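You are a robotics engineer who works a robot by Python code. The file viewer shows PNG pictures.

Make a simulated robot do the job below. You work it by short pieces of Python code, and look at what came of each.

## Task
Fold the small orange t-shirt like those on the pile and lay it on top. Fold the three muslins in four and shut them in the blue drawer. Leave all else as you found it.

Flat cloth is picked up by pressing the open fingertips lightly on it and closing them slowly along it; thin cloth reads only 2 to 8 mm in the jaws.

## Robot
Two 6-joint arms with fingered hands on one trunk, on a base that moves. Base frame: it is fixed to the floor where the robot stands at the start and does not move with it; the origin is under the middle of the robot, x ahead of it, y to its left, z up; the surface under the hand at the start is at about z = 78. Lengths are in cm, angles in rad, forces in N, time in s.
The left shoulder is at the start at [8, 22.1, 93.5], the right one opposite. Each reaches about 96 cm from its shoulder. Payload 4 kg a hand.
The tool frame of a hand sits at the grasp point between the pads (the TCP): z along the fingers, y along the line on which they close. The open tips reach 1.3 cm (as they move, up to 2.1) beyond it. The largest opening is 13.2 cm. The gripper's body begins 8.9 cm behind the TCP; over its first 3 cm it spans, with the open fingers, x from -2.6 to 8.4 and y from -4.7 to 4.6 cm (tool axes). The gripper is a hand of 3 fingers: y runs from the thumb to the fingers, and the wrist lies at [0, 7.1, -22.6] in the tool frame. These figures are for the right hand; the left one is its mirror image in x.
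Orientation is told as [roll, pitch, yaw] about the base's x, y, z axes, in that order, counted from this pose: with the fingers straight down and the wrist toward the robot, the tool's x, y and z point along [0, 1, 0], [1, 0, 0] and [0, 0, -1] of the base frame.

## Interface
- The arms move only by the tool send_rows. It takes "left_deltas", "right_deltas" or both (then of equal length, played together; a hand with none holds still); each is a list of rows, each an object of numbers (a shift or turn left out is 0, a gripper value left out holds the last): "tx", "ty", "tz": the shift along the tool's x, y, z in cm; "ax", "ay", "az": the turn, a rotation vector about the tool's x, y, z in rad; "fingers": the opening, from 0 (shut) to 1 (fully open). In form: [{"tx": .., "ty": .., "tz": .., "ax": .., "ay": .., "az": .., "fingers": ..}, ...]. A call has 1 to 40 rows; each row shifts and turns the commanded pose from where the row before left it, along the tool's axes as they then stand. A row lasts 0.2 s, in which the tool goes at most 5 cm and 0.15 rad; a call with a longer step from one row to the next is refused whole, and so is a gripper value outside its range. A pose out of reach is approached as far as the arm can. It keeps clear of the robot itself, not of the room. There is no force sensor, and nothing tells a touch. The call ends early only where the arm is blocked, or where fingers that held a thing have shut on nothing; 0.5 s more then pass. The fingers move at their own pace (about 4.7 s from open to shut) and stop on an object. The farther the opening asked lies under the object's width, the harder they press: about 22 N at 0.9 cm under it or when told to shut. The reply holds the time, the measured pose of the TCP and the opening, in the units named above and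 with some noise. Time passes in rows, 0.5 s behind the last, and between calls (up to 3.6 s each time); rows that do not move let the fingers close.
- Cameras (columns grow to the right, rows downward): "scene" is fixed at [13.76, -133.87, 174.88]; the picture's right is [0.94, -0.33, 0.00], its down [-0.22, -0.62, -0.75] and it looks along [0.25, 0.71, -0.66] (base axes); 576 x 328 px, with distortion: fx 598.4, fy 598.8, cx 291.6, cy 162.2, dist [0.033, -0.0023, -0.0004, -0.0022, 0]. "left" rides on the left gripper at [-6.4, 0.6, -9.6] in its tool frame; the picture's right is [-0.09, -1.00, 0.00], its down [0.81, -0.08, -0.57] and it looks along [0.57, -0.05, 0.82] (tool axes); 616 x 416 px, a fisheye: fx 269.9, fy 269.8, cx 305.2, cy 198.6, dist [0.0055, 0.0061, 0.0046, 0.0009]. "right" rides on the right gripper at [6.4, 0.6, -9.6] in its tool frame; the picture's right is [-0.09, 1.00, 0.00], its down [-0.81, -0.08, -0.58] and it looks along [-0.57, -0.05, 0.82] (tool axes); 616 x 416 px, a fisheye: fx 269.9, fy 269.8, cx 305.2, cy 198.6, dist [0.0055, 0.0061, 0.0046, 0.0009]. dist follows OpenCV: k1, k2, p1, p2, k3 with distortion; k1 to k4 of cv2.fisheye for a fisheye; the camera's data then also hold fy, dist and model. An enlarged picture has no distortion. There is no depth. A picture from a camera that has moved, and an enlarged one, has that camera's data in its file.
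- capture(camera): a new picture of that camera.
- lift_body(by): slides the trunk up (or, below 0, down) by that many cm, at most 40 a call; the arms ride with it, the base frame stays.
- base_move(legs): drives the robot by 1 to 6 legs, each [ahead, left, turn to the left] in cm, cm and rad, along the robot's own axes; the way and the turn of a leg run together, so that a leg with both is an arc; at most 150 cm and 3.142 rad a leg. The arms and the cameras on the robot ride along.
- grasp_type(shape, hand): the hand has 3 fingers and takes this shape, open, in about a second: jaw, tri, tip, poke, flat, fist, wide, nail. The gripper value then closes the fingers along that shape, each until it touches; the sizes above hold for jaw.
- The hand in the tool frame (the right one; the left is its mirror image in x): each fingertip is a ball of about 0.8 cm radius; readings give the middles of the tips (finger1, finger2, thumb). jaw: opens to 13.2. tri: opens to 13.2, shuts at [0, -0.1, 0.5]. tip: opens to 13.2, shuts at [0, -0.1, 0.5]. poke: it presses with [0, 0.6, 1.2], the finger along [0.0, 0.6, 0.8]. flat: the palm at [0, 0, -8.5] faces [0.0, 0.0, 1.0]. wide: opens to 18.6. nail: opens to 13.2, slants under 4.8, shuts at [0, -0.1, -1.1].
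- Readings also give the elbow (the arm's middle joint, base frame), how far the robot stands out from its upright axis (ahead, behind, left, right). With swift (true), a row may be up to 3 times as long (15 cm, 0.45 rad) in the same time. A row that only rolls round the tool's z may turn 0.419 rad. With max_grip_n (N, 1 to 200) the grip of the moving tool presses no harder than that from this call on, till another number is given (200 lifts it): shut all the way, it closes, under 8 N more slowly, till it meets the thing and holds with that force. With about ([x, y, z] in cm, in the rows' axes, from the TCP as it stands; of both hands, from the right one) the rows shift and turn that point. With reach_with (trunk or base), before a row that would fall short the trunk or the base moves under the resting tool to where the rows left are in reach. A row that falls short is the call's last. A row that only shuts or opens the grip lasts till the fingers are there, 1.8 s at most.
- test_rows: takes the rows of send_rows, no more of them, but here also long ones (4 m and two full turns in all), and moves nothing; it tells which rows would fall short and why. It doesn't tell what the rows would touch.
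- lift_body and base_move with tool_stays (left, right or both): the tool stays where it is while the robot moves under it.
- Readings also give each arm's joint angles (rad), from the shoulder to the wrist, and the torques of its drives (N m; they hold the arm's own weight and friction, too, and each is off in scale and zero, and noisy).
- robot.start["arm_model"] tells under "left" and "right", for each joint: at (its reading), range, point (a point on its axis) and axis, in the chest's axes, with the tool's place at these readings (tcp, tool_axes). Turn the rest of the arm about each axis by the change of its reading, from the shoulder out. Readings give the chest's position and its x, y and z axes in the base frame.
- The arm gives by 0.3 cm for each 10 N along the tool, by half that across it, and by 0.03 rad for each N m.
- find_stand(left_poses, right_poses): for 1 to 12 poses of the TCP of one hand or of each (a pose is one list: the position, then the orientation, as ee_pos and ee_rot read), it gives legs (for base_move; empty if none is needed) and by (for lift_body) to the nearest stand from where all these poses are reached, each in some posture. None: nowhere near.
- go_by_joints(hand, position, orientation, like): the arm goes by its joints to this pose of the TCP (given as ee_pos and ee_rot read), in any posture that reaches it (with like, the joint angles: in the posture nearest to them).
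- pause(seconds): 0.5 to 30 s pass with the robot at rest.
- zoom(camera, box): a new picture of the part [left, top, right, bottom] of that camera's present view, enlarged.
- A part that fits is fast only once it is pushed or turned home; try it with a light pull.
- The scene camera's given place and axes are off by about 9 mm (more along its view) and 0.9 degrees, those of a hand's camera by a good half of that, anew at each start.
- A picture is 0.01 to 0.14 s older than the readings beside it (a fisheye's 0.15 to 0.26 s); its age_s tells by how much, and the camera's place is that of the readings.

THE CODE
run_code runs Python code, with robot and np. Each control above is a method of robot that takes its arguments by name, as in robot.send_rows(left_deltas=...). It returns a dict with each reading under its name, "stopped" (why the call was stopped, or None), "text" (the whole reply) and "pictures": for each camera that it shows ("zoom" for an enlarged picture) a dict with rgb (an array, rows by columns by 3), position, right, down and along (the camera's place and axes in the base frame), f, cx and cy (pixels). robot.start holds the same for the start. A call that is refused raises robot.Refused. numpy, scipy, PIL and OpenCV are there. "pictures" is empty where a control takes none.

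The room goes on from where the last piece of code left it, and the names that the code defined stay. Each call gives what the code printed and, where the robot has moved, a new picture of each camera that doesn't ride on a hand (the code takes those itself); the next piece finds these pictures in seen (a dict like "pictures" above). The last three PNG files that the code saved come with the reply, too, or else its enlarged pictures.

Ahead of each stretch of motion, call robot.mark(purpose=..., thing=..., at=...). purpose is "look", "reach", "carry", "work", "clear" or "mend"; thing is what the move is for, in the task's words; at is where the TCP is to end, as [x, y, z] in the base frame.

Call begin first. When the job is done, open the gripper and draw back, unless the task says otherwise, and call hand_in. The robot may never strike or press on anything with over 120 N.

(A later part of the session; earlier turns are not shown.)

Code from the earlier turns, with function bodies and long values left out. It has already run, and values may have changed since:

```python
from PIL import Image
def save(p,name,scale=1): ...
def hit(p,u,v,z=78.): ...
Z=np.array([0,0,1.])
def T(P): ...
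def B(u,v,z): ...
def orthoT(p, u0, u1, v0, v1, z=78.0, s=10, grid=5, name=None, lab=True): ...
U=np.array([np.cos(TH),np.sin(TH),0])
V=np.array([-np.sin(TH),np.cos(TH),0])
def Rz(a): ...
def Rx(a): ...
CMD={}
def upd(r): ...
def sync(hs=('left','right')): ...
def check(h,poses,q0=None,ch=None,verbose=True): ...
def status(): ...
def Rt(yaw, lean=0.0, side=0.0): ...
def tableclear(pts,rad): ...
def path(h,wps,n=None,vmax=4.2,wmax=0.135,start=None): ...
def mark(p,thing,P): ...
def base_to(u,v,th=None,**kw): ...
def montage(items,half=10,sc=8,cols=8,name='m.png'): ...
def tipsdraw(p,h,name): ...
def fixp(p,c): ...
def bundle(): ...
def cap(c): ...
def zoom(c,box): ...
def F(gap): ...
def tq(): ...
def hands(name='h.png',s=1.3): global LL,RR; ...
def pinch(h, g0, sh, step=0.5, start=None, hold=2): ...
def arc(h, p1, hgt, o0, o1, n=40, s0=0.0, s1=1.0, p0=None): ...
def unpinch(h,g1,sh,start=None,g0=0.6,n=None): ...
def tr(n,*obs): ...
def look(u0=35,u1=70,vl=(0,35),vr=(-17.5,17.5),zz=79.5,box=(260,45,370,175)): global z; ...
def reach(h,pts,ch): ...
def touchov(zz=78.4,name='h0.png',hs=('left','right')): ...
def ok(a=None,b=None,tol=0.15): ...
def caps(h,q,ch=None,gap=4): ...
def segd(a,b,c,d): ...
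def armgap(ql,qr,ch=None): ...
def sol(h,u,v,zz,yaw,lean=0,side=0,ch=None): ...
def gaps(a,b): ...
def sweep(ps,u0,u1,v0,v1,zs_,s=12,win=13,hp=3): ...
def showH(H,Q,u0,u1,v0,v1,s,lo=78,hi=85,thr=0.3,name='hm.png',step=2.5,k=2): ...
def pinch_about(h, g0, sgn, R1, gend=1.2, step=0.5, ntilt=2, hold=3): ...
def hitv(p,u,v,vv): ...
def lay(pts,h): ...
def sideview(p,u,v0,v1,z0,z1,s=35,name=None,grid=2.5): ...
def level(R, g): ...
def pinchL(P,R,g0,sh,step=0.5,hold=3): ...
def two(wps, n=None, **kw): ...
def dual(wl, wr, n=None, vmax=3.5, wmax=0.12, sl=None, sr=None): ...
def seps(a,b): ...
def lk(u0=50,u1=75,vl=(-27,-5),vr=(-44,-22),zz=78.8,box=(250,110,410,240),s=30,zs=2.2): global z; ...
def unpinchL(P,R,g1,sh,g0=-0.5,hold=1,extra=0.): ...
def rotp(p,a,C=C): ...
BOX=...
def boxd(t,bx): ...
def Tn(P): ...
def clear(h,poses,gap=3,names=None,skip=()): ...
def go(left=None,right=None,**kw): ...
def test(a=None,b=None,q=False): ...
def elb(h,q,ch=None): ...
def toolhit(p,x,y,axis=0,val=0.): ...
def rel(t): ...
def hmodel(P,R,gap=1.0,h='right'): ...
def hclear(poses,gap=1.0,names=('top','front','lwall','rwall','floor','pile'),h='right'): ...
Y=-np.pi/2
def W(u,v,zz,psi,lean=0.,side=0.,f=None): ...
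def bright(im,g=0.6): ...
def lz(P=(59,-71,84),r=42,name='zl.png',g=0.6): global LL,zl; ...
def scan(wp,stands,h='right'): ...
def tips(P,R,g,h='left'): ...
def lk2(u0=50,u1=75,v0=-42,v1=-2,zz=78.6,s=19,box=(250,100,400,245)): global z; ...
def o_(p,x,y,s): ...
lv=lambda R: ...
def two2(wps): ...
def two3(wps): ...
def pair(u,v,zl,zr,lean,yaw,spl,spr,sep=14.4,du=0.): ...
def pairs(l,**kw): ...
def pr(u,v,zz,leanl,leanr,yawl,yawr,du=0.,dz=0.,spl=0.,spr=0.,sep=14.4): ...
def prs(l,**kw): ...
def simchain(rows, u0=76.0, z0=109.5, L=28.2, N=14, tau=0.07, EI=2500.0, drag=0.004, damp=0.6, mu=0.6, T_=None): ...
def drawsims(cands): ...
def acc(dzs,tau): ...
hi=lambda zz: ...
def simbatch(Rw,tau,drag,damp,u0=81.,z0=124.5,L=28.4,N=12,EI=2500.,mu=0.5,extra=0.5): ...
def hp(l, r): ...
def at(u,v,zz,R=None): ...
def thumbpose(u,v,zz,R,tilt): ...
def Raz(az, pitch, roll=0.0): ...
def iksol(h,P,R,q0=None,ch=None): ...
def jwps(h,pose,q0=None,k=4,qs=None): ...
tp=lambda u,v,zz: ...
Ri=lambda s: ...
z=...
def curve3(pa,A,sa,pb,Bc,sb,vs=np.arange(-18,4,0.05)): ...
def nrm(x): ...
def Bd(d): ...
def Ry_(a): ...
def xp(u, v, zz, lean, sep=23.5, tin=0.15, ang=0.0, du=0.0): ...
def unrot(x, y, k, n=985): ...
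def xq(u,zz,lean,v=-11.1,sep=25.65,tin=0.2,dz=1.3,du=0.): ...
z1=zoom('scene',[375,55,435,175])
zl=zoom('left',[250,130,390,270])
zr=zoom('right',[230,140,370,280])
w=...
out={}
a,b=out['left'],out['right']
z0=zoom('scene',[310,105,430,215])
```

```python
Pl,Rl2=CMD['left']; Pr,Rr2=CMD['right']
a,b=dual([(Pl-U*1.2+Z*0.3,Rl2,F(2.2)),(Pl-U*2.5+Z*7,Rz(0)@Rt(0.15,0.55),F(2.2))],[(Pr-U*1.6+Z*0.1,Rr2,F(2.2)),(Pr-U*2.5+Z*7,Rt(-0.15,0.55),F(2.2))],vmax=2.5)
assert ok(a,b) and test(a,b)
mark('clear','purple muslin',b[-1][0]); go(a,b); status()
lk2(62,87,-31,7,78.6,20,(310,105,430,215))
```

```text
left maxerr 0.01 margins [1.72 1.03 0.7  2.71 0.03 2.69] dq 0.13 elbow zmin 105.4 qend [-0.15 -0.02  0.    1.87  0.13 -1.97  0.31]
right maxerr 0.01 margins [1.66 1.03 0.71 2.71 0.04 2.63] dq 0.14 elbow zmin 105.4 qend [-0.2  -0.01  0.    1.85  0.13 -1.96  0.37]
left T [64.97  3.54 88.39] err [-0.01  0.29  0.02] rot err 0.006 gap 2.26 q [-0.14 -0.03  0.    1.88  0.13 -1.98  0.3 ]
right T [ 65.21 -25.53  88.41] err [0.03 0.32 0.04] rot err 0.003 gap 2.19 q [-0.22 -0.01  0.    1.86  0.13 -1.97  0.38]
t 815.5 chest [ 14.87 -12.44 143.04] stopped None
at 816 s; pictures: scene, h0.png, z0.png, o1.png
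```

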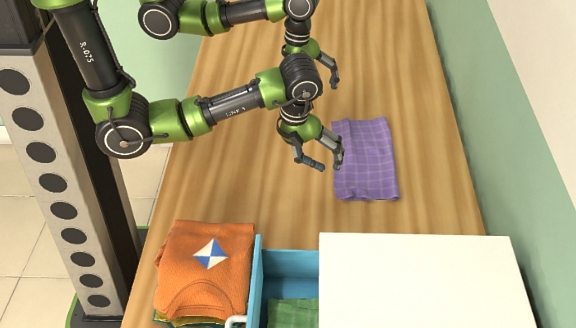

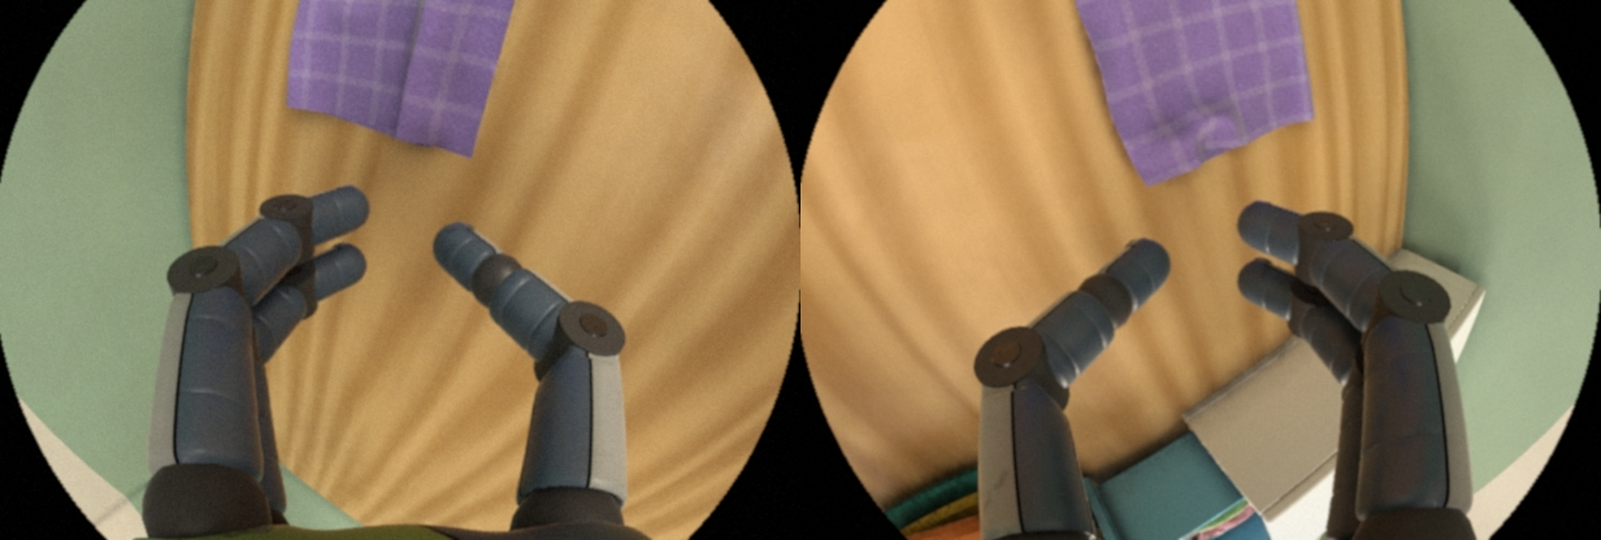

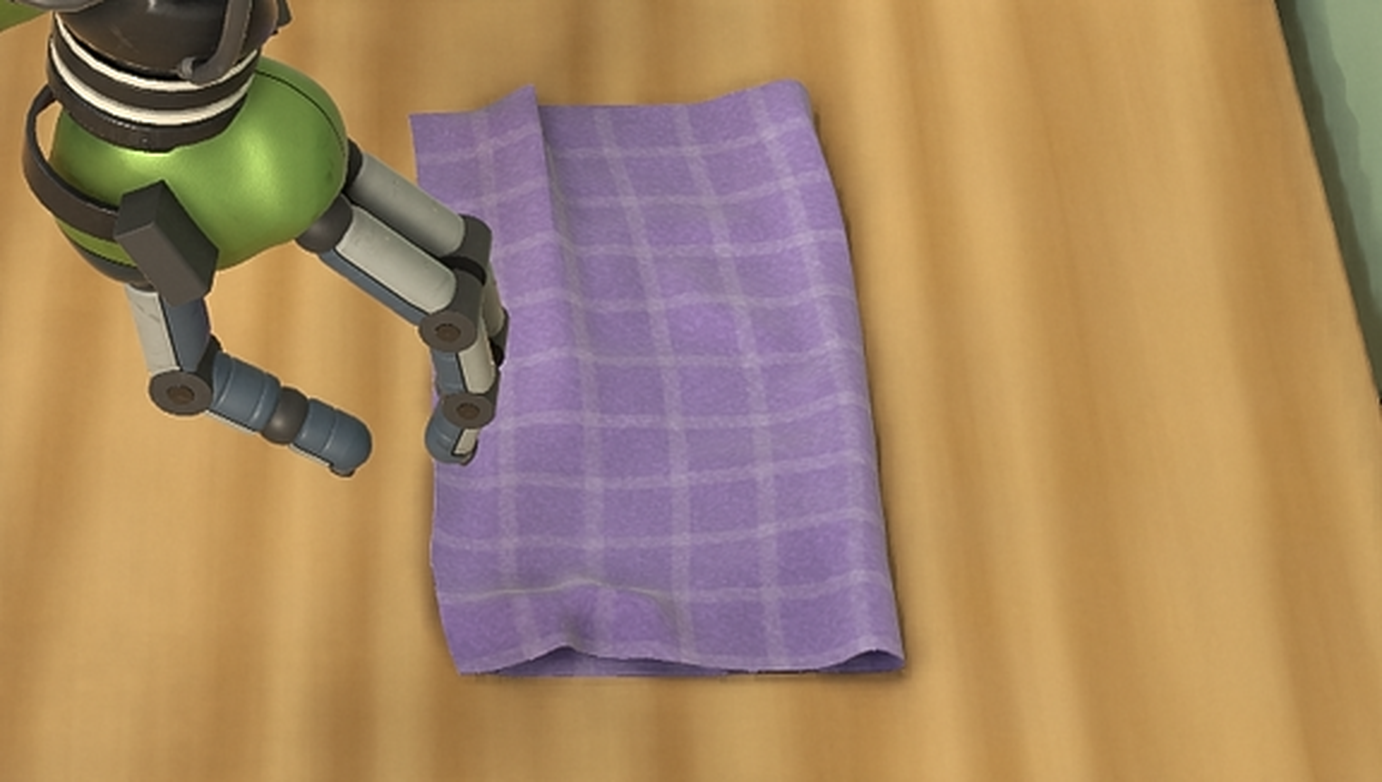

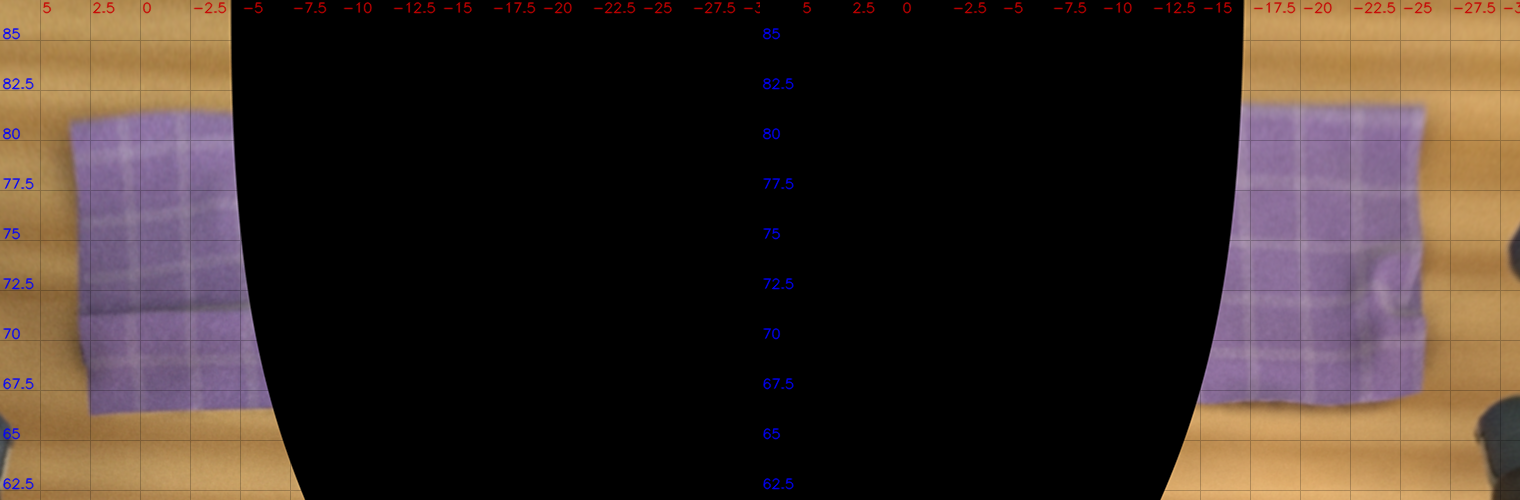

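```python
print(Y)
for x_,y_ in [(411,115),(790,100),(904,665),(460,673),(432,560),(875,400),(430,350)]: print(T(hit(z,(x_+.5)/2.4-.5,(y_+.5)/2.4-.5,78.4)))
Pp=B(74.3,-11.6,79.1); Rp=Rt(-1.57,0.0)
a,b=dual([(B(60,2,90),Rt(0.8,0.5,-0.3),F(2.2)),(B(56,-2.5,90.5),Rt(1.5,0.3,-0.7),F(2.2))],[(B(71,-17,87),Rt(-0.9,0.3),F(8.5)),(Pp+Z*3.5,level(Rp,8.5),F(8.5))],vmax=3,wmax=0.13)
b2=path('right',[(Pp,level(Rp,8.5),F(8.5))],start=b[-1][:2],vmax=1.3)
print(len(a),ok(a,b+b2),gaps(a+[a[-1]]*len(b2),b+b2),test(a,b),clear('left',a)['table'])
```

```text
-1.5707963267948966
[66.44  2.11 78.4 ]
[80.4   3.17 78.4 ]
[ 81.59 -25.85  78.4 ]
[ 67.48 -26.43  78.4 ]
[ 66.7 -21.3  78.4]
[ 81.9  -13.28  78.4 ]
[ 66.86 -10.93  78.4 ]
left maxerr 0.01 margins [1.61 0.89 0.59 1.45 0.03 1.71] dq 0.11 elbow zmin 105.4 qend [ 0.26 -0.26  0.    1.85  1.41 -1.64  1.3 ]
right maxerr 0.02 margins [1.57 1.16 0.73 2.16 0.04 1.24] dq 0.14 elbow zmin 105.6 qend [-0.3   0.5   0.    0.88  0.7  -1.23  1.68]
16 True (11.0, 4, 4) True (8.2, 0, 8)
at 816 s; pictures: scene
```

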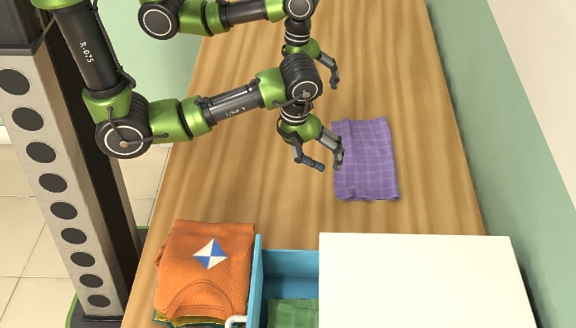

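```python
Pp=B(74.3,-11.9,79.1)
a,b=dual([(B(60,2,90),Rt(0.8,0.5,-0.3),F(2.2)),(B(56,-2.5,90.5),Rt(1.5,0.3,-0.7),F(2.2))],[(B(71,-17,87),Rt(-0.9,0.3),F(8.5)),(Pp+Z*3.5,level(Rp,8.5),F(8.5))],vmax=3,wmax=0.13)
b+=path('right',[(Pp,level(Rp,8.5),F(8.5))],start=b[-1][:2],vmax=1.3); a+=[a[-1]]*(len(b)-len(a))
assert ok(a,b) and test(a,b)
mark('reach','purple muslin',Pp); go(a,b); status()
b=pinchL(Pp,Rp,8.5,0); go(None,b); status()
hands('h0.png'); z0=zoom('scene',[310,105,430,215]); save(z0,'z0.png',2.4)
```

```text
left maxerr 0.01 margins [1.61 0.89 0.59 1.45 0.03 1.71] dq 0.11 elbow zmin 105.4 qend [ 0.26 -0.26  0.    1.85  1.41 -1.64  1.3 ]
right maxerr 0.02 margins [1.57 1.16 0.73 2.16 0.04 1.24] dq 0.14 elbow zmin 105.6 qend [-0.3   0.49  0.    0.89  0.7  -1.24  1.68]
left T [56.03 -2.22 90.45] err [ 0.03  0.28 -0.05] rot err 0.005 gap 2.26 q [ 0.27 -0.26  0.    1.85  1.41 -1.66  1.29]
right T [ 74.35 -11.58  79.31] err [0.05 0.32 0.21] rot err 0.004 gap 8.36 q [-0.3   0.49  0.    0.9   0.69 -1.24  1.7 ]
t 820.8 chest [ 14.82 -12.38 143.04] stopped None
left T [56.04 -2.23 90.45] err [ 0.04  0.27 -0.05] rot err 0.005 gap 2.26 q [ 0.27 -0.26  0.    1.85  1.41 -1.66  1.29]
right T [ 74.33 -11.53  79.2 ] err [0.03 0.37 0.1 ] rot err 0.004 gap 1.07 q [-0.32  0.5   0.    0.9   0.65 -1.24  1.72]
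t 826.7 chest [ 14.87 -12.38 143.04] stopped None
at 827 s; pictures: scene, h0.png, z0.png
```

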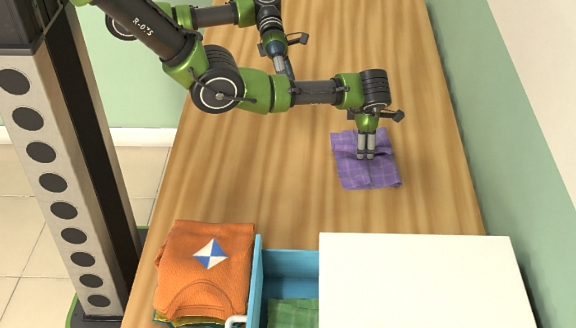

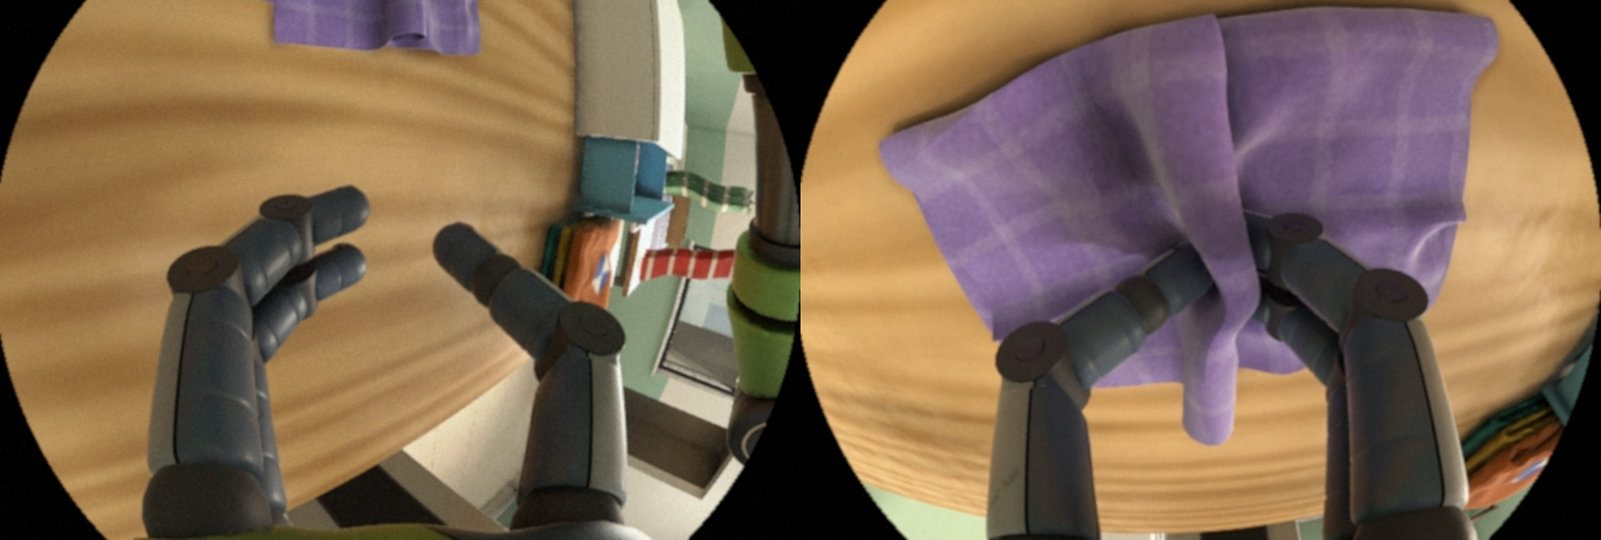

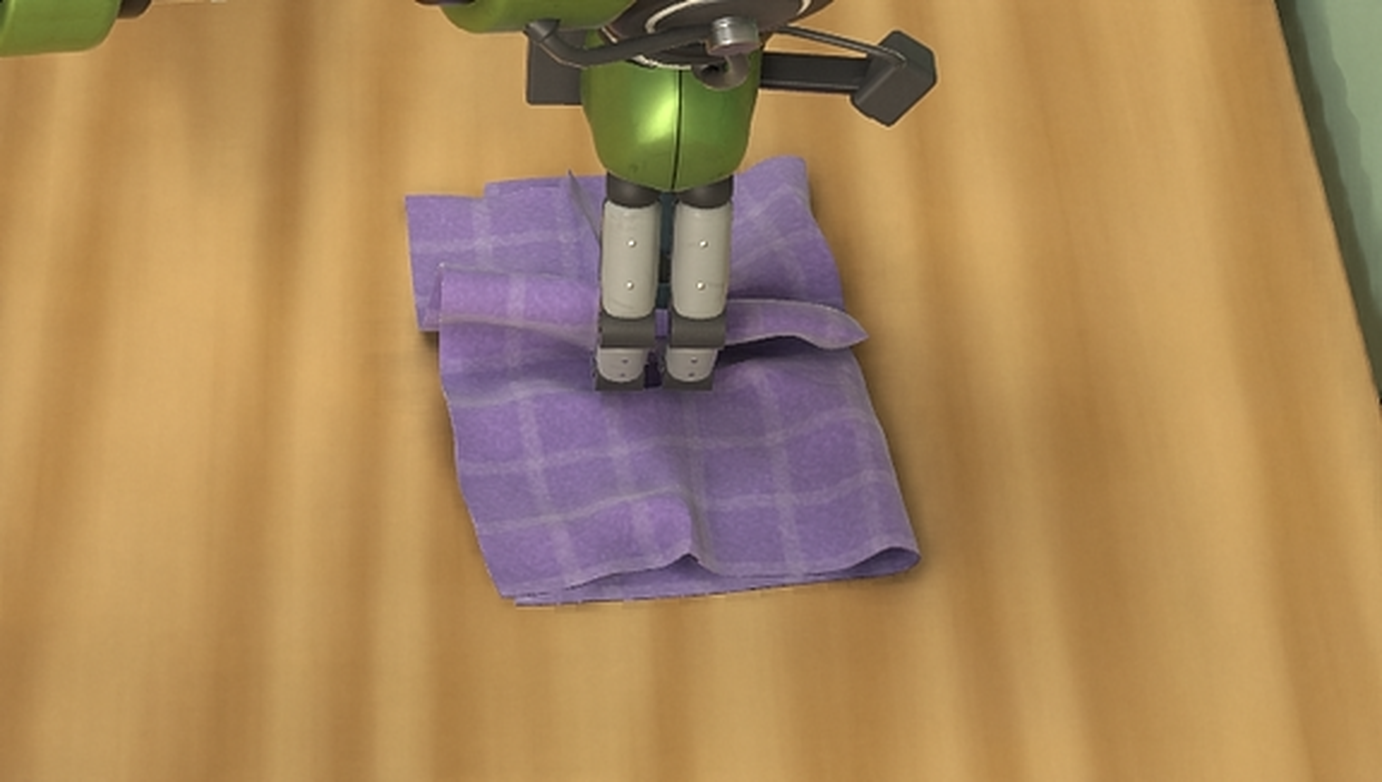

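```python
P,R=CMD['right']
b=path('right',[(P+Z*4,R,0.),(P+Z*14-U*2,R,0.)],vmax=2.2)
assert ok(None,b) and test(None,b)
mark('work','purple muslin',b[-1][0]); go(None,b); status()
z1=zoom('scene',[310,80,430,200]); save(z1,'z1.png',2.0)
mark('carry','purple muslin',b[-1][0]+Z*11.5); upd(robot.lift_body(by=11.5)); sync(); status()
hands('h0.png'); z0=zoom('scene',[320,40,420,150]); save(z0,'z0.png',2.4)
```

```text
right maxerr 0.00 margins [1.54 1.56 0.87 2.22 0.4  1.01] dq 0.08 elbow zmin 110.3 qend [-0.32  0.41  0.    1.44  0.61 -1.61  1.99]
left T [56.06 -2.23 90.45] err [ 0.06  0.27 -0.05] rot err 0.005 gap 2.26 q [ 0.27 -0.26  0.    1.85  1.41 -1.66  1.29]
right T [ 72.33 -11.54  93.07] err [ 0.03  0.36 -0.03] rot err 0.003 gap 0.92 q [-0.33  0.41  0.    1.44  0.6  -1.6   2.  ]
t 828.9 chest [ 14.89 -12.39 143.04] stopped None
left T [ 56.03  -2.2  101.9 ] err [0. 0. 0.] rot err 0.000 gap 2.26 q [ 0.27 -0.26  0.    1.85  1.41 -1.66  1.29]
right T [ 72.32 -11.59 104.55] err [0. 0. 0.] rot err 0.000 gap 0.92 q [-0.33  0.41  0.    1.44  0.6  -1.6   2.  ]
t 830.9 chest [ 14.88 -12.39 154.56] stopped None
at 831 s; pictures: scene, z1.png, h0.png, z0.png
```

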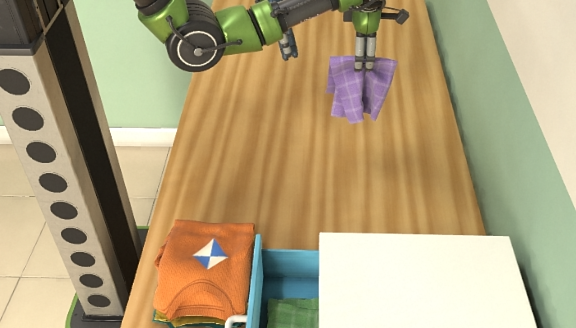

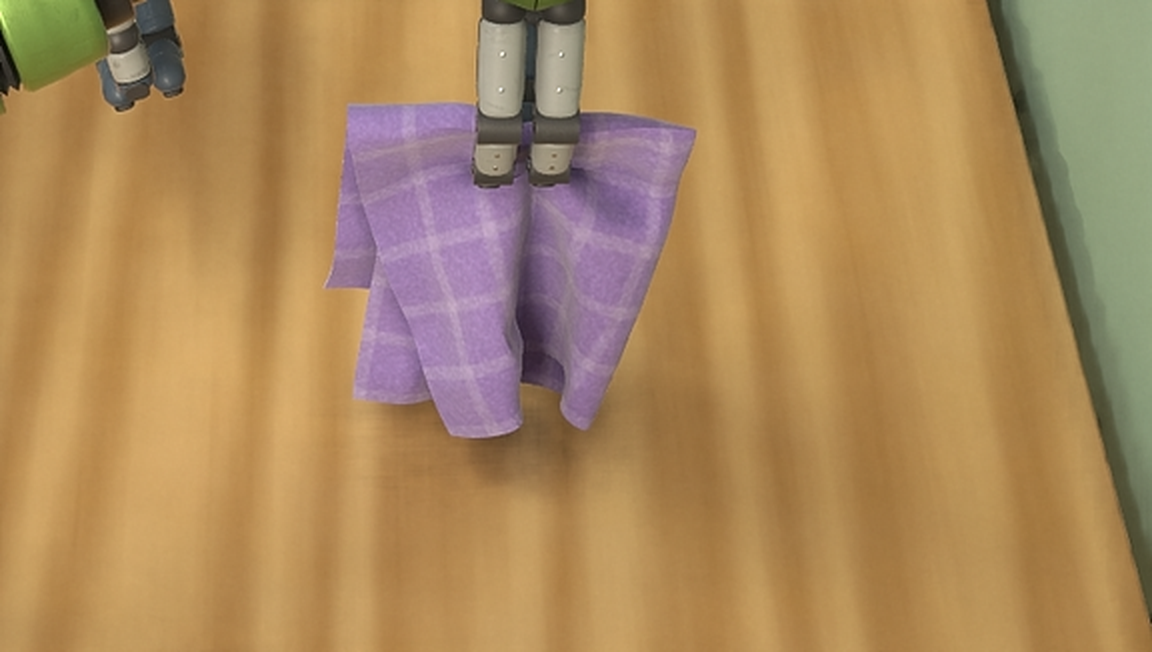

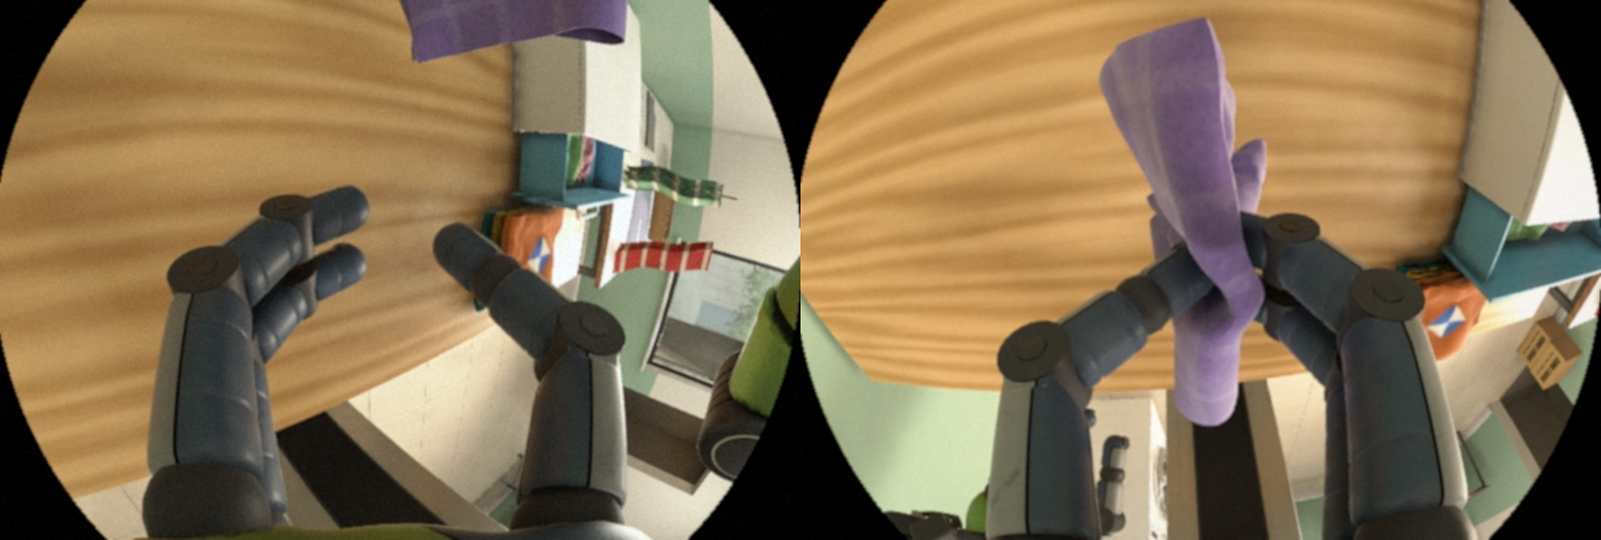

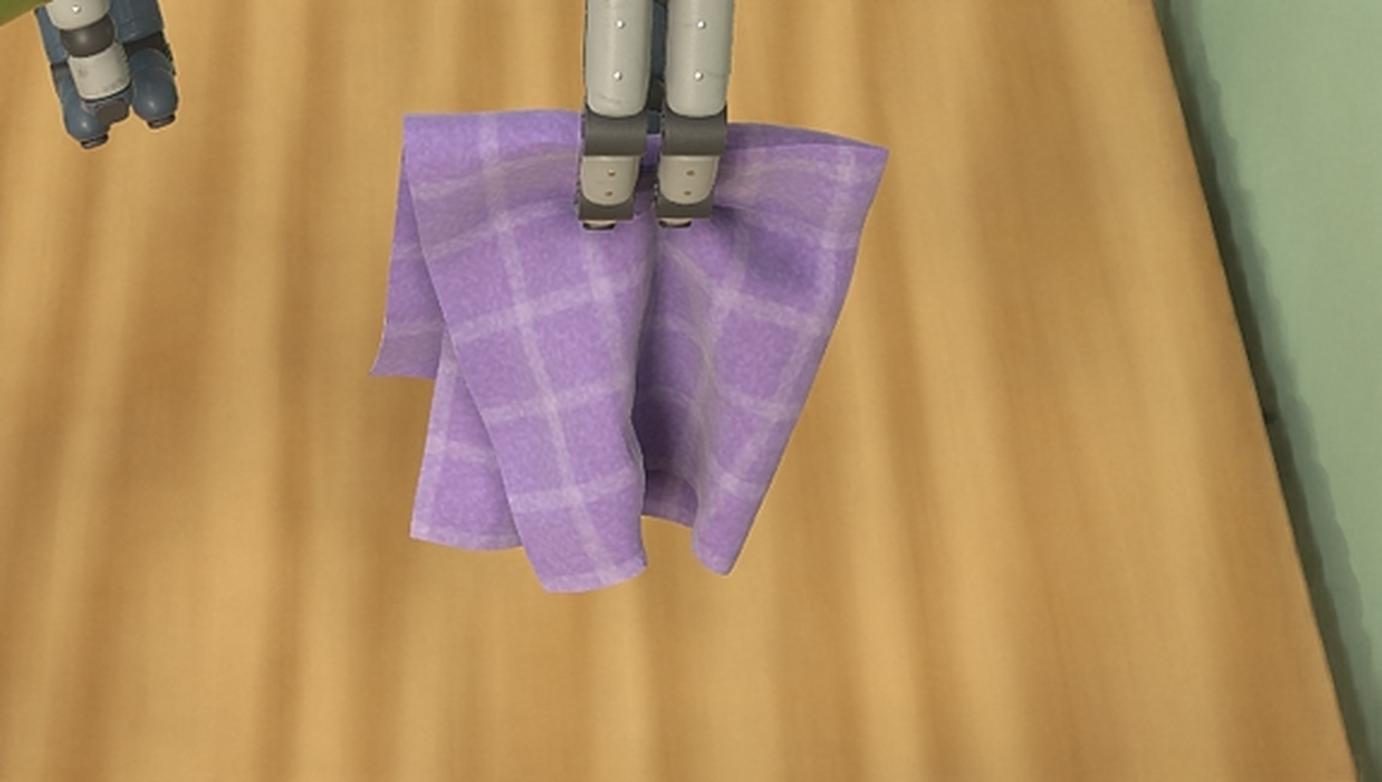

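```python
zl=zoom('left',[280,0,520,60]); save(np.rot90(bright(zl['rgb'],0.7),1),'zl.png',1.4)
zr=zoom('right',[200,0,420,340]); save(bright(zr['rgb'],0.7),'zr.png',1.4)
print(T(zl['position']))
```

```text
[ 59.49   5.15 110.25]
at 831 s; pictures: zl.png, zr.png
```

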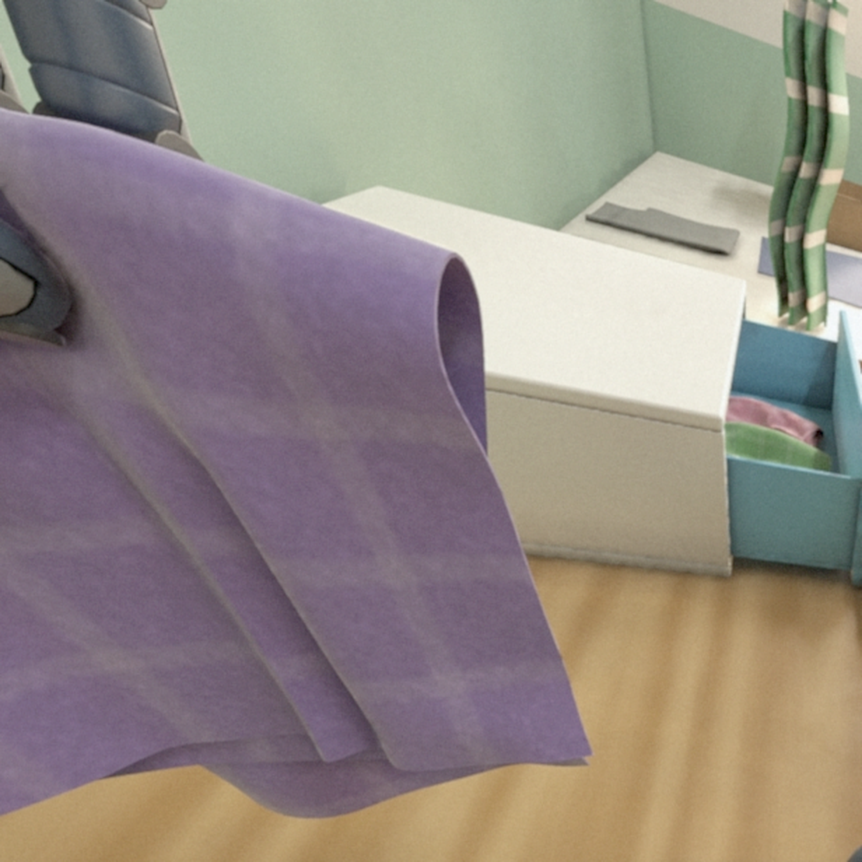

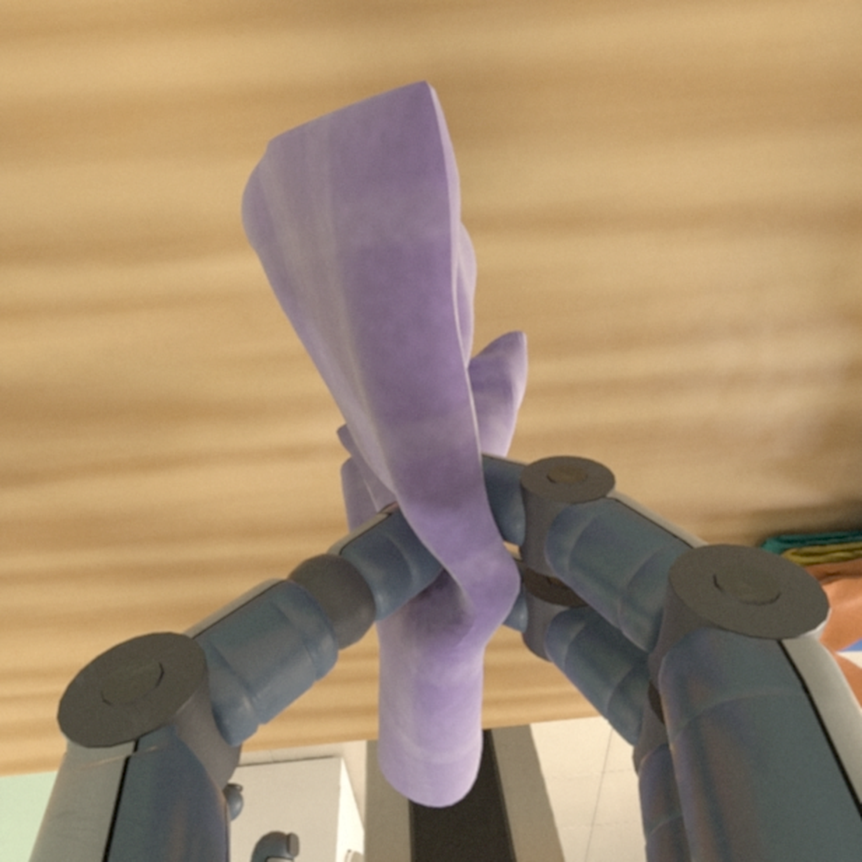

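```python
z1s=dict(z1); z1s['position']=np.array(z1['position'])+Z*11.49
for n,p1,p0 in [('outer corner',(452,435),(548,590)),('bulge',(520,425),(646,568)),('valley',(522,383),(645,515)),('v2',(562,392),(695,528)),('foldcorner',(585,430),(727,575)),('inner corner',(355,398),(411,535)),('+v corner',(327,287),(372,373)),('near shoulder',(349,104),(406,116)),('far shoulder',(696,130),(888,150))]:
    tr(n,o_(z1s,*p1,2.0),o_(z0,*p0,2.4))
tr('foldcorner R',o_(zr,522,335,1.4),o_(z0,727,575,2.4))
tr('+v corner L',o_(zl,*unrot(590,755,1,862),1.4),o_(z0,372,373,2.4))
tr('inner corner L',o_(zl,*unrot(588,765,1,862),1.4),o_(z0,411,535,2.4))
tr('far sh R',o_(zr,428,83,1.4),o_(z0,888,150,2.4))
print(BOX)
```

```text
outer corner [ 70.22 -13.05  89.92] [0.04 0.04]
bulge [ 72.95 -15.87  93.07] [0.09 0.09]
valley [ 73.19 -12.58  92.62] [0.04 0.04]
v2 [ 74.92 -12.43  91.99] [0.05 0.05]
foldcorner [ 75.67 -15.6   92.59] [0.05 0.05]
inner corner [ 65.78 -13.46  92.43] [0.01 0.01]
+v corner [ 64.4  -13.26  98.57] [0.02 0.02]
near shoulder [ 65.28  -9.14 105.22] [0.04 0.04]
far shoulder [ 79.86 -10.22 104.77] [0.04 0.04]
foldcorner R [ 74.33 -16.28  93.68] [1.22 1.22]
+v corner L [64.5  -9.01 95.52] [0.01 0.01]
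inner corner L [ 65.81 -12.32  91.54] [0. 0.]
far sh R [ 79.66 -12.12 105.98] [0.07 0.07]
{'pile': ((32.5, 51.2), (-62, -38), (78, 86.5)), 'case': ((63.0, 100), (-92, -48), (78, 91.9)), 'front': ((51.2, 52.3), (-90.4, -48.2), (78.5, 91.2)), 'table': ((26.5, 100), (-92, 73), (70, 78)), 'lwall': ((52.3, 63), (-49.8, -48.9), (79, 88.6)), 'rwall': ((52.3, 63), (-89.7, -88.8), (79, 88.6)), 'top': ((63.0, 100), (-90.5, -48), (90.2, 91.95)), 'floor': ((52, 95), (-89, -49), (79, 80.45))}
at 831 s; pictures: none, as the robot has not moved
```

```python
w=[W(67,-11.8,97,0,0.03,0.08,0.),W(65,-13,91.2,0,0.03,0.25,0.),W(65,-15.8,88.3,0,0.03,0.48,0.),W(65,-19.5,85.7,0,0.03,0.58,0.),W(65,-23.3,83.2,0,0.03,0.62,0.),W(65,-26.5,81.4,0,0.03,0.62,0.),W(65,-29.5,80.7,0,0.03,0.62,0.)]
b=path('right',w,vmax=3); a=[(CMD['left'][0],CMD['left'][1],None)]*len(b)
print(len(b),ok(None,b),test(None,b),gaps(a,b),clear('right',b,gap=1),hclear(b,1.0,names=('table','top','front','lwall','pile','case')))
```

```text
right maxerr 1.94 margins [1.54 1.29 0.36 1.58 0.4  1.01] dq 0.29 elbow zmin 118.0 qend [ 0.32  0.44  0.    0.4   1.18 -1.61  0.77]
NOT OK [np.float64(1.9365065861605442)] [(np.float64(2.81), np.float64(0.126))]
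right hand would fall short: row 13, 14 (row 13: the arm is stretched; short by 1.5 cm and 0.0 rad; the last pose is in reach with the trunk moved by -10.0 cm; with reach_with the robot looks for a place from which the rows are in reach)
15 False False (8.7, 8, 3) {'pile': (8.9, 14, 2), 'case': (-1.9, 14, 2), 'front': (5.3, 14, 2), 'table': (1.4, 14, 6), 'lwall': (1.5, 14, 2), 'rwall': (35.0, 14, 2), 'top': (-2.0, 13, 2), 'floor': (9.6, 14, 2)} {'table': (0.5, 14, 10), 'top': (-3.8, 14, 40), 'front': (5.8, 14, 40), 'lwall': (-0.3, 14, 40), 'pile': (8.8, 14, 40), 'case': (-3.7, 14, 40)}
at 831 s; pictures: scene
```

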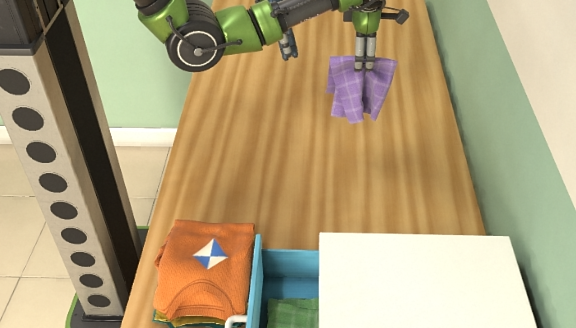

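```python
w=[W(73.5,-17,100,0.8,0.05,0,0.),W(74,-21,95,1.5,0.12,0,0.),W(73,-22,91.2,1.57,0.27,0,0.),W(70.2,-22,88.3,1.57,0.48,0,0.),W(66.5,-22,85.7,1.57,0.58,0,0.),W(62.7,-22,83.2,1.57,0.62,0,0.),W(59.3,-22,81.5,1.57,0.62,0,0.),W(55.5,-22,80.9,1.57,0.62,0,0.)]
b=path('right',w,vmax=3); a=[(CMD['left'][0],CMD['left'][1],None)]*len(b)
print(len(b),ok(None,b),test(None,b),gaps(a,b),clear('right',b,gap=1),hclear(b,1.0,names=('table','top','front','lwall','pile','case')),min(elb('right',q) for q in check('right',b,verbose=False)[0]))
```

```text
right maxerr 47.46 margins [0.74 1.13 0.95 1.28 0.43 0.  ] dq 0.33 elbow zmin 117.0 qend [-1.13  0.06  0.    1.   -1.55 -1.06  3.  ]
NOT OK [np.float64(47.46406221066441)] [(np.float64(2.95), np.float64(0.133))]
right hand would fall short: row 11, 12, 13 (row 11: joint 6 at its end (1 is at the shoulder); short by 1.1 cm and 0.14 rad; another posture of the arm reaches the last pose; with reach_with the robot looks for a place from which the rows are in reach)
22 False False (-1.0, 8, 4) {'pile': (22.5, 13, 5), 'case': (18.3, 13, 6), 'front': (26.2, 13, 5), 'table': (12.5, 21, 2), 'lwall': (22.0, 13, 5), 'rwall': (60.0, 13, 5), 'top': (18.3, 13, 6), 'floor': (23.4, 13, 6)} {'table': (0.8, 21, 10), 'top': (17.7, 15, 46), 'front': (17.6, 20, 43), 'lwall': (18.3, 18, 46), 'pile': (7.6, 20, 46), 'case': (17.7, 16, 43)} 15.702177200582245
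at 831 s; pictures: scene
```

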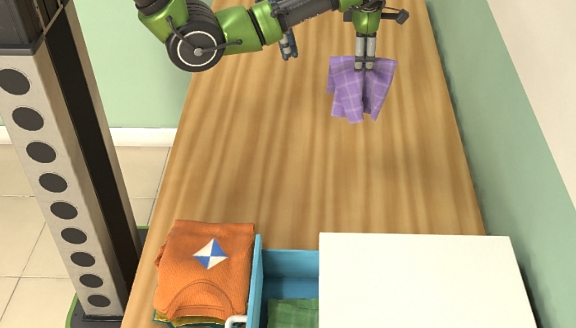

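```python
def Wd(s,zz,psi,tilt,P0=(73.5,-12.5),ps=0.8):
    d=np.array([-np.sin(ps),-np.cos(ps)]); return (B(P0[0]+d[0]*s,P0[1]+d[1]*s,zz),Rz(-psi)@Rt(Y,0,tilt),0.)
for ps in (0.7,0.85):
    w=[Wd(0,97,ps*0.75,0.1,ps=ps),Wd(1,91.4,ps,0.27,ps=ps),Wd(3.8,88.3,ps,0.48,ps=ps),Wd(7.5,85.7,ps,0.58,ps=ps),Wd(11.3,83.2,ps,0.62,ps=ps),Wd(14.7,81.5,ps,0.62,ps=ps),Wd(18.5,80.9,ps,0.62,ps=ps)]
    b=path('right',w,vmax=3); a=[(CMD['left'][0],CMD['left'][1],None)]*len(b)
    print(len(b),ok(None,b),test(None,b),gaps(a,b),clear('right',b,gap=1),hclear(b,1.0,names=('table','top','front','lwall','pile','case')),min(elb('right',q) for q in check('right',b,verbose=False)[0]),T(b[-1][0]))
```

```text
right maxerr 0.01 margins [1.54 1.08 1.02 1.2  0.43 0.75] dq 0.33 elbow zmin 116.9 qend [ 0.24 -0.08  0.    1.07  1.6  -1.05  1.05]
16 True True (13.5, 8, 3) {'pile': (1.9, 15, 2), 'case': (8.5, 13, 2), 'front': (1.5, 15, 2), 'table': (0.0, 15, 6), 'lwall': (3.8, 15, 2), 'rwall': (41.5, 15, 2), 'top': (8.5, 13, 2), 'floor': (10.1, 15, 2)} {'table': (0.8, 15, 0), 'top': (8.5, 13, 40), 'front': (1.5, 15, 40), 'lwall': (3.8, 15, 40), 'pile': (1.9, 15, 40), 'case': (8.5, 13, 40)} 17.47393916307348 [ 61.58 -26.65  80.9 ]
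right maxerr 0.01 margins [1.54 0.96 1.12 1.03 0.43 0.59] dq 0.43 elbow zmin 116.9 qend [ 0.12 -0.2   0.    1.19  1.77 -0.83  1.01]
17 True True (12.1, 7, 2) {'pile': (1.9, 16, 2), 'case': (12.4, 16, 4), 'front': (6.3, 16, 2), 'table': (0.0, 16, 6), 'lwall': (8.3, 16, 2), 'rwall': (45.7, 16, 2), 'top': (12.4, 16, 4), 'floor': (13.2, 16, 2)} {'table': (0.8, 16, 0), 'top': (12.3, 16, 46), 'front': (6.3, 16, 40), 'lwall': (8.3, 16, 40), 'pile': (1.9, 16, 40), 'case': (12.2, 16, 46)} 14.015796897604986 [ 59.6  -24.71  80.9 ]
at 831 s; pictures: scene
```

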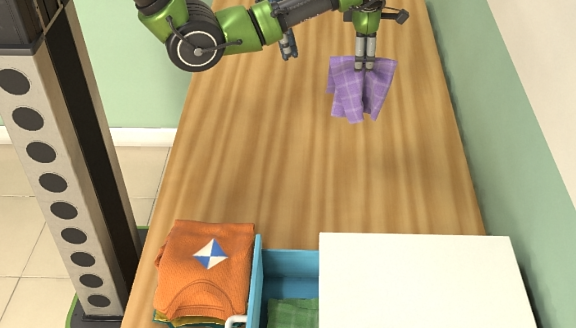

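```python
ps=0.7; P0=(74,-10.5)
w=[Wd(0,97,ps*0.75,0.1,P0,ps),Wd(1,91.4,ps,0.25,P0,ps),Wd(3.8,88.3,ps,0.42,P0,ps),Wd(7.5,85.7,ps,0.5,P0,ps),Wd(11.3,83.2,ps,0.5,P0,ps),Wd(14.7,81.5,ps,0.5,P0,ps),Wd(18.5,80.9,ps,0.5,P0,ps)]
b=path('right',w,vmax=2.8); a=[(CMD['left'][0],CMD['left'][1],None)]*len(b)
print(len(b),gaps(a,b),hclear(b,1.0,names=('table','top','front','lwall','pile','case')))
assert ok(None,b) and test(None,b)
mark('mend','purple muslin',b[-1][0]); go(None,b); status()
hands('h0.png'); z0=zoom('scene',[290,110,410,210]); save(z0,'z0.png',2.4)
lz((66,-20,79),r=70,g=0.7)
```

```text
16 (12.4, 7, 2) {'table': (0.9, 15, 0), 'top': (9.8, 15, 40), 'front': (5.4, 15, 40), 'lwall': (7.4, 15, 40), 'pile': (4.0, 15, 40), 'case': (9.9, 15, 40)}
right maxerr 0.02 margins [1.54 1.06 1.1  1.37 0.44 0.72] dq 0.28 elbow zmin 116.9 qend [ 0.11 -0.09  0.    1.17  1.48 -0.89  1.22]
left T [ 56.07  -2.24 101.97] err [ 0.04 -0.04  0.07] rot err 0.000 gap 2.26 q [ 0.27 -0.26  0.    1.85  1.41 -1.66  1.29]
right T [ 62.19 -24.78  81.03] err [ 0.11 -0.13  0.13] rot err 0.009 gap 0.75 q [ 0.11 -0.09  0.    1.18  1.46 -0.9   1.24]
t 834.8 chest [ 14.79 -12.45 154.55] stopped None
Traceback (most recent call last):
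  File "code288", line 8, in <module>
    lz((66,-20,79),r=70,g=0.7)
    ~~^^^^^^^^^^^^^^^^^^^^^^^^
  File "code130", line 9, in lz
    zl=zoom('left',(c[0]-r,c[1]-r,c[0]+r,c[1]+r)); save(bright(zl['rgb'],g),name,1.8)
  File "code17", line 12, in zoom
    return fixp(robot.zoom(camera=c,box=[int(round(b)) for b in box])['pictures']['zoom'],CAL[c])
                ~~~~~~~~~~^^^^^^^^^^^^^^^^^^^^^^^^^^^^^^^^^^^^^^^^^^^
Refused: -1 is not a number from 0 to 416
at 835 s; pictures: scene, h0.png, z0.png
```

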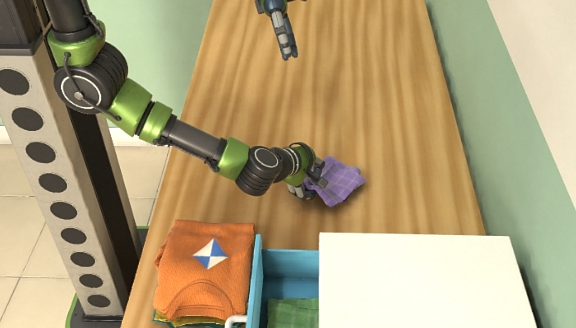

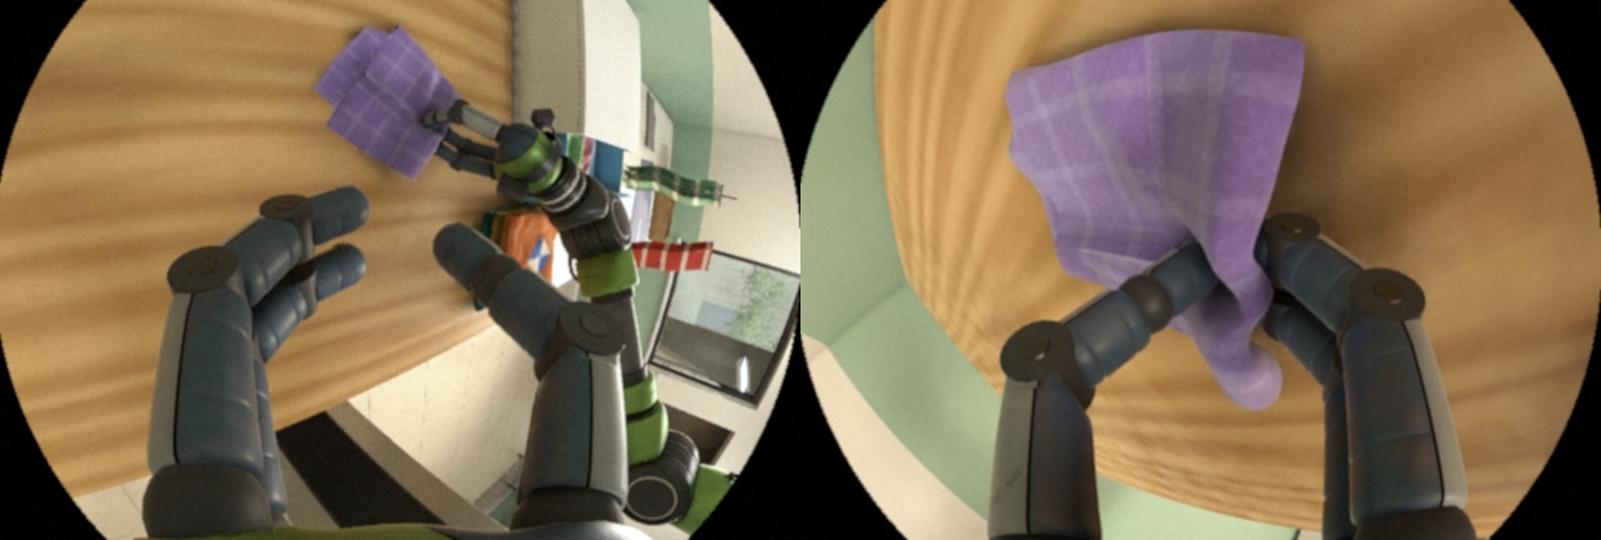

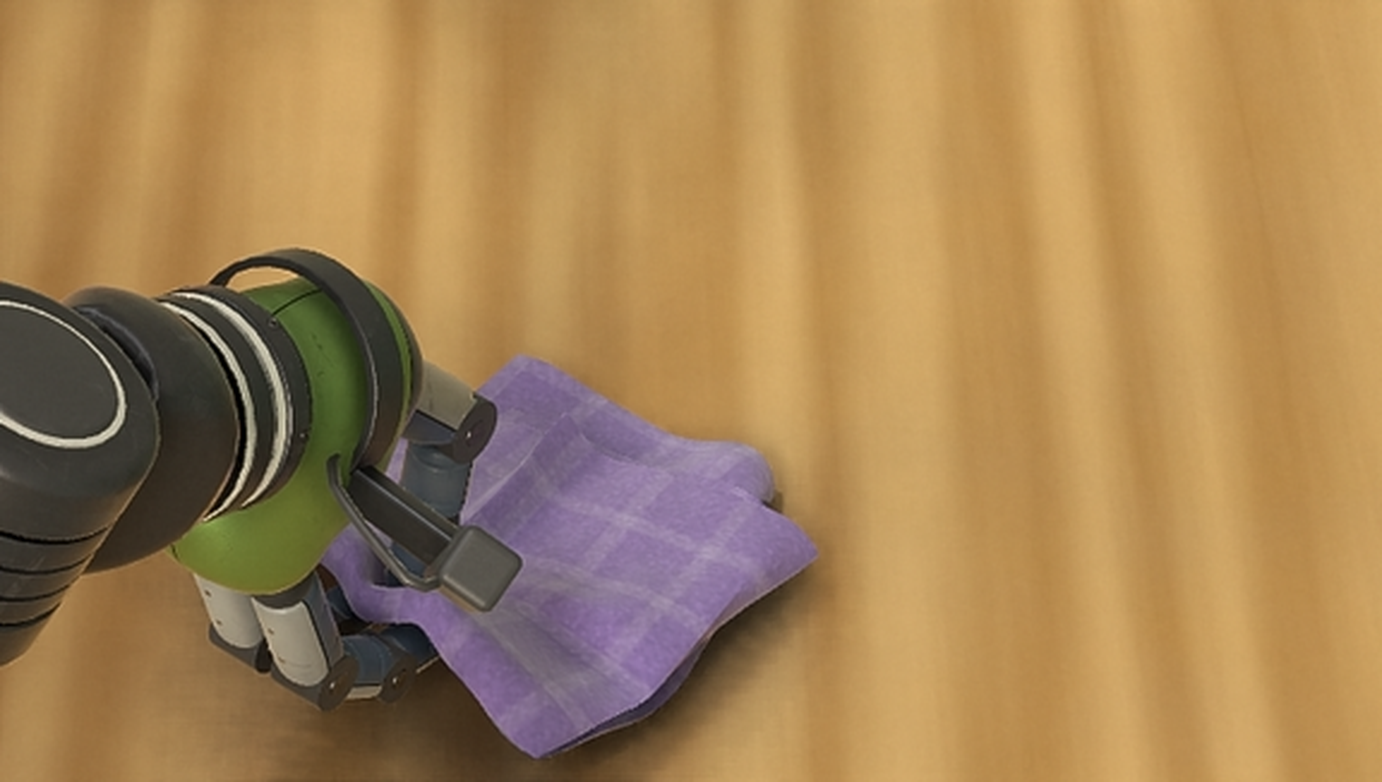

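```python
zl=zoom('left',[232,10,364,142]); save(np.rot90(bright(zl['rgb'],0.7),1),'zl.png',1.7)
Image.fromarray(orthoT(zl,52,80,-34,-6,z=80,s=30,grid=2.5)).save('o1.png')
```

```text
at 835 s; pictures: zl.png, o1.png
```

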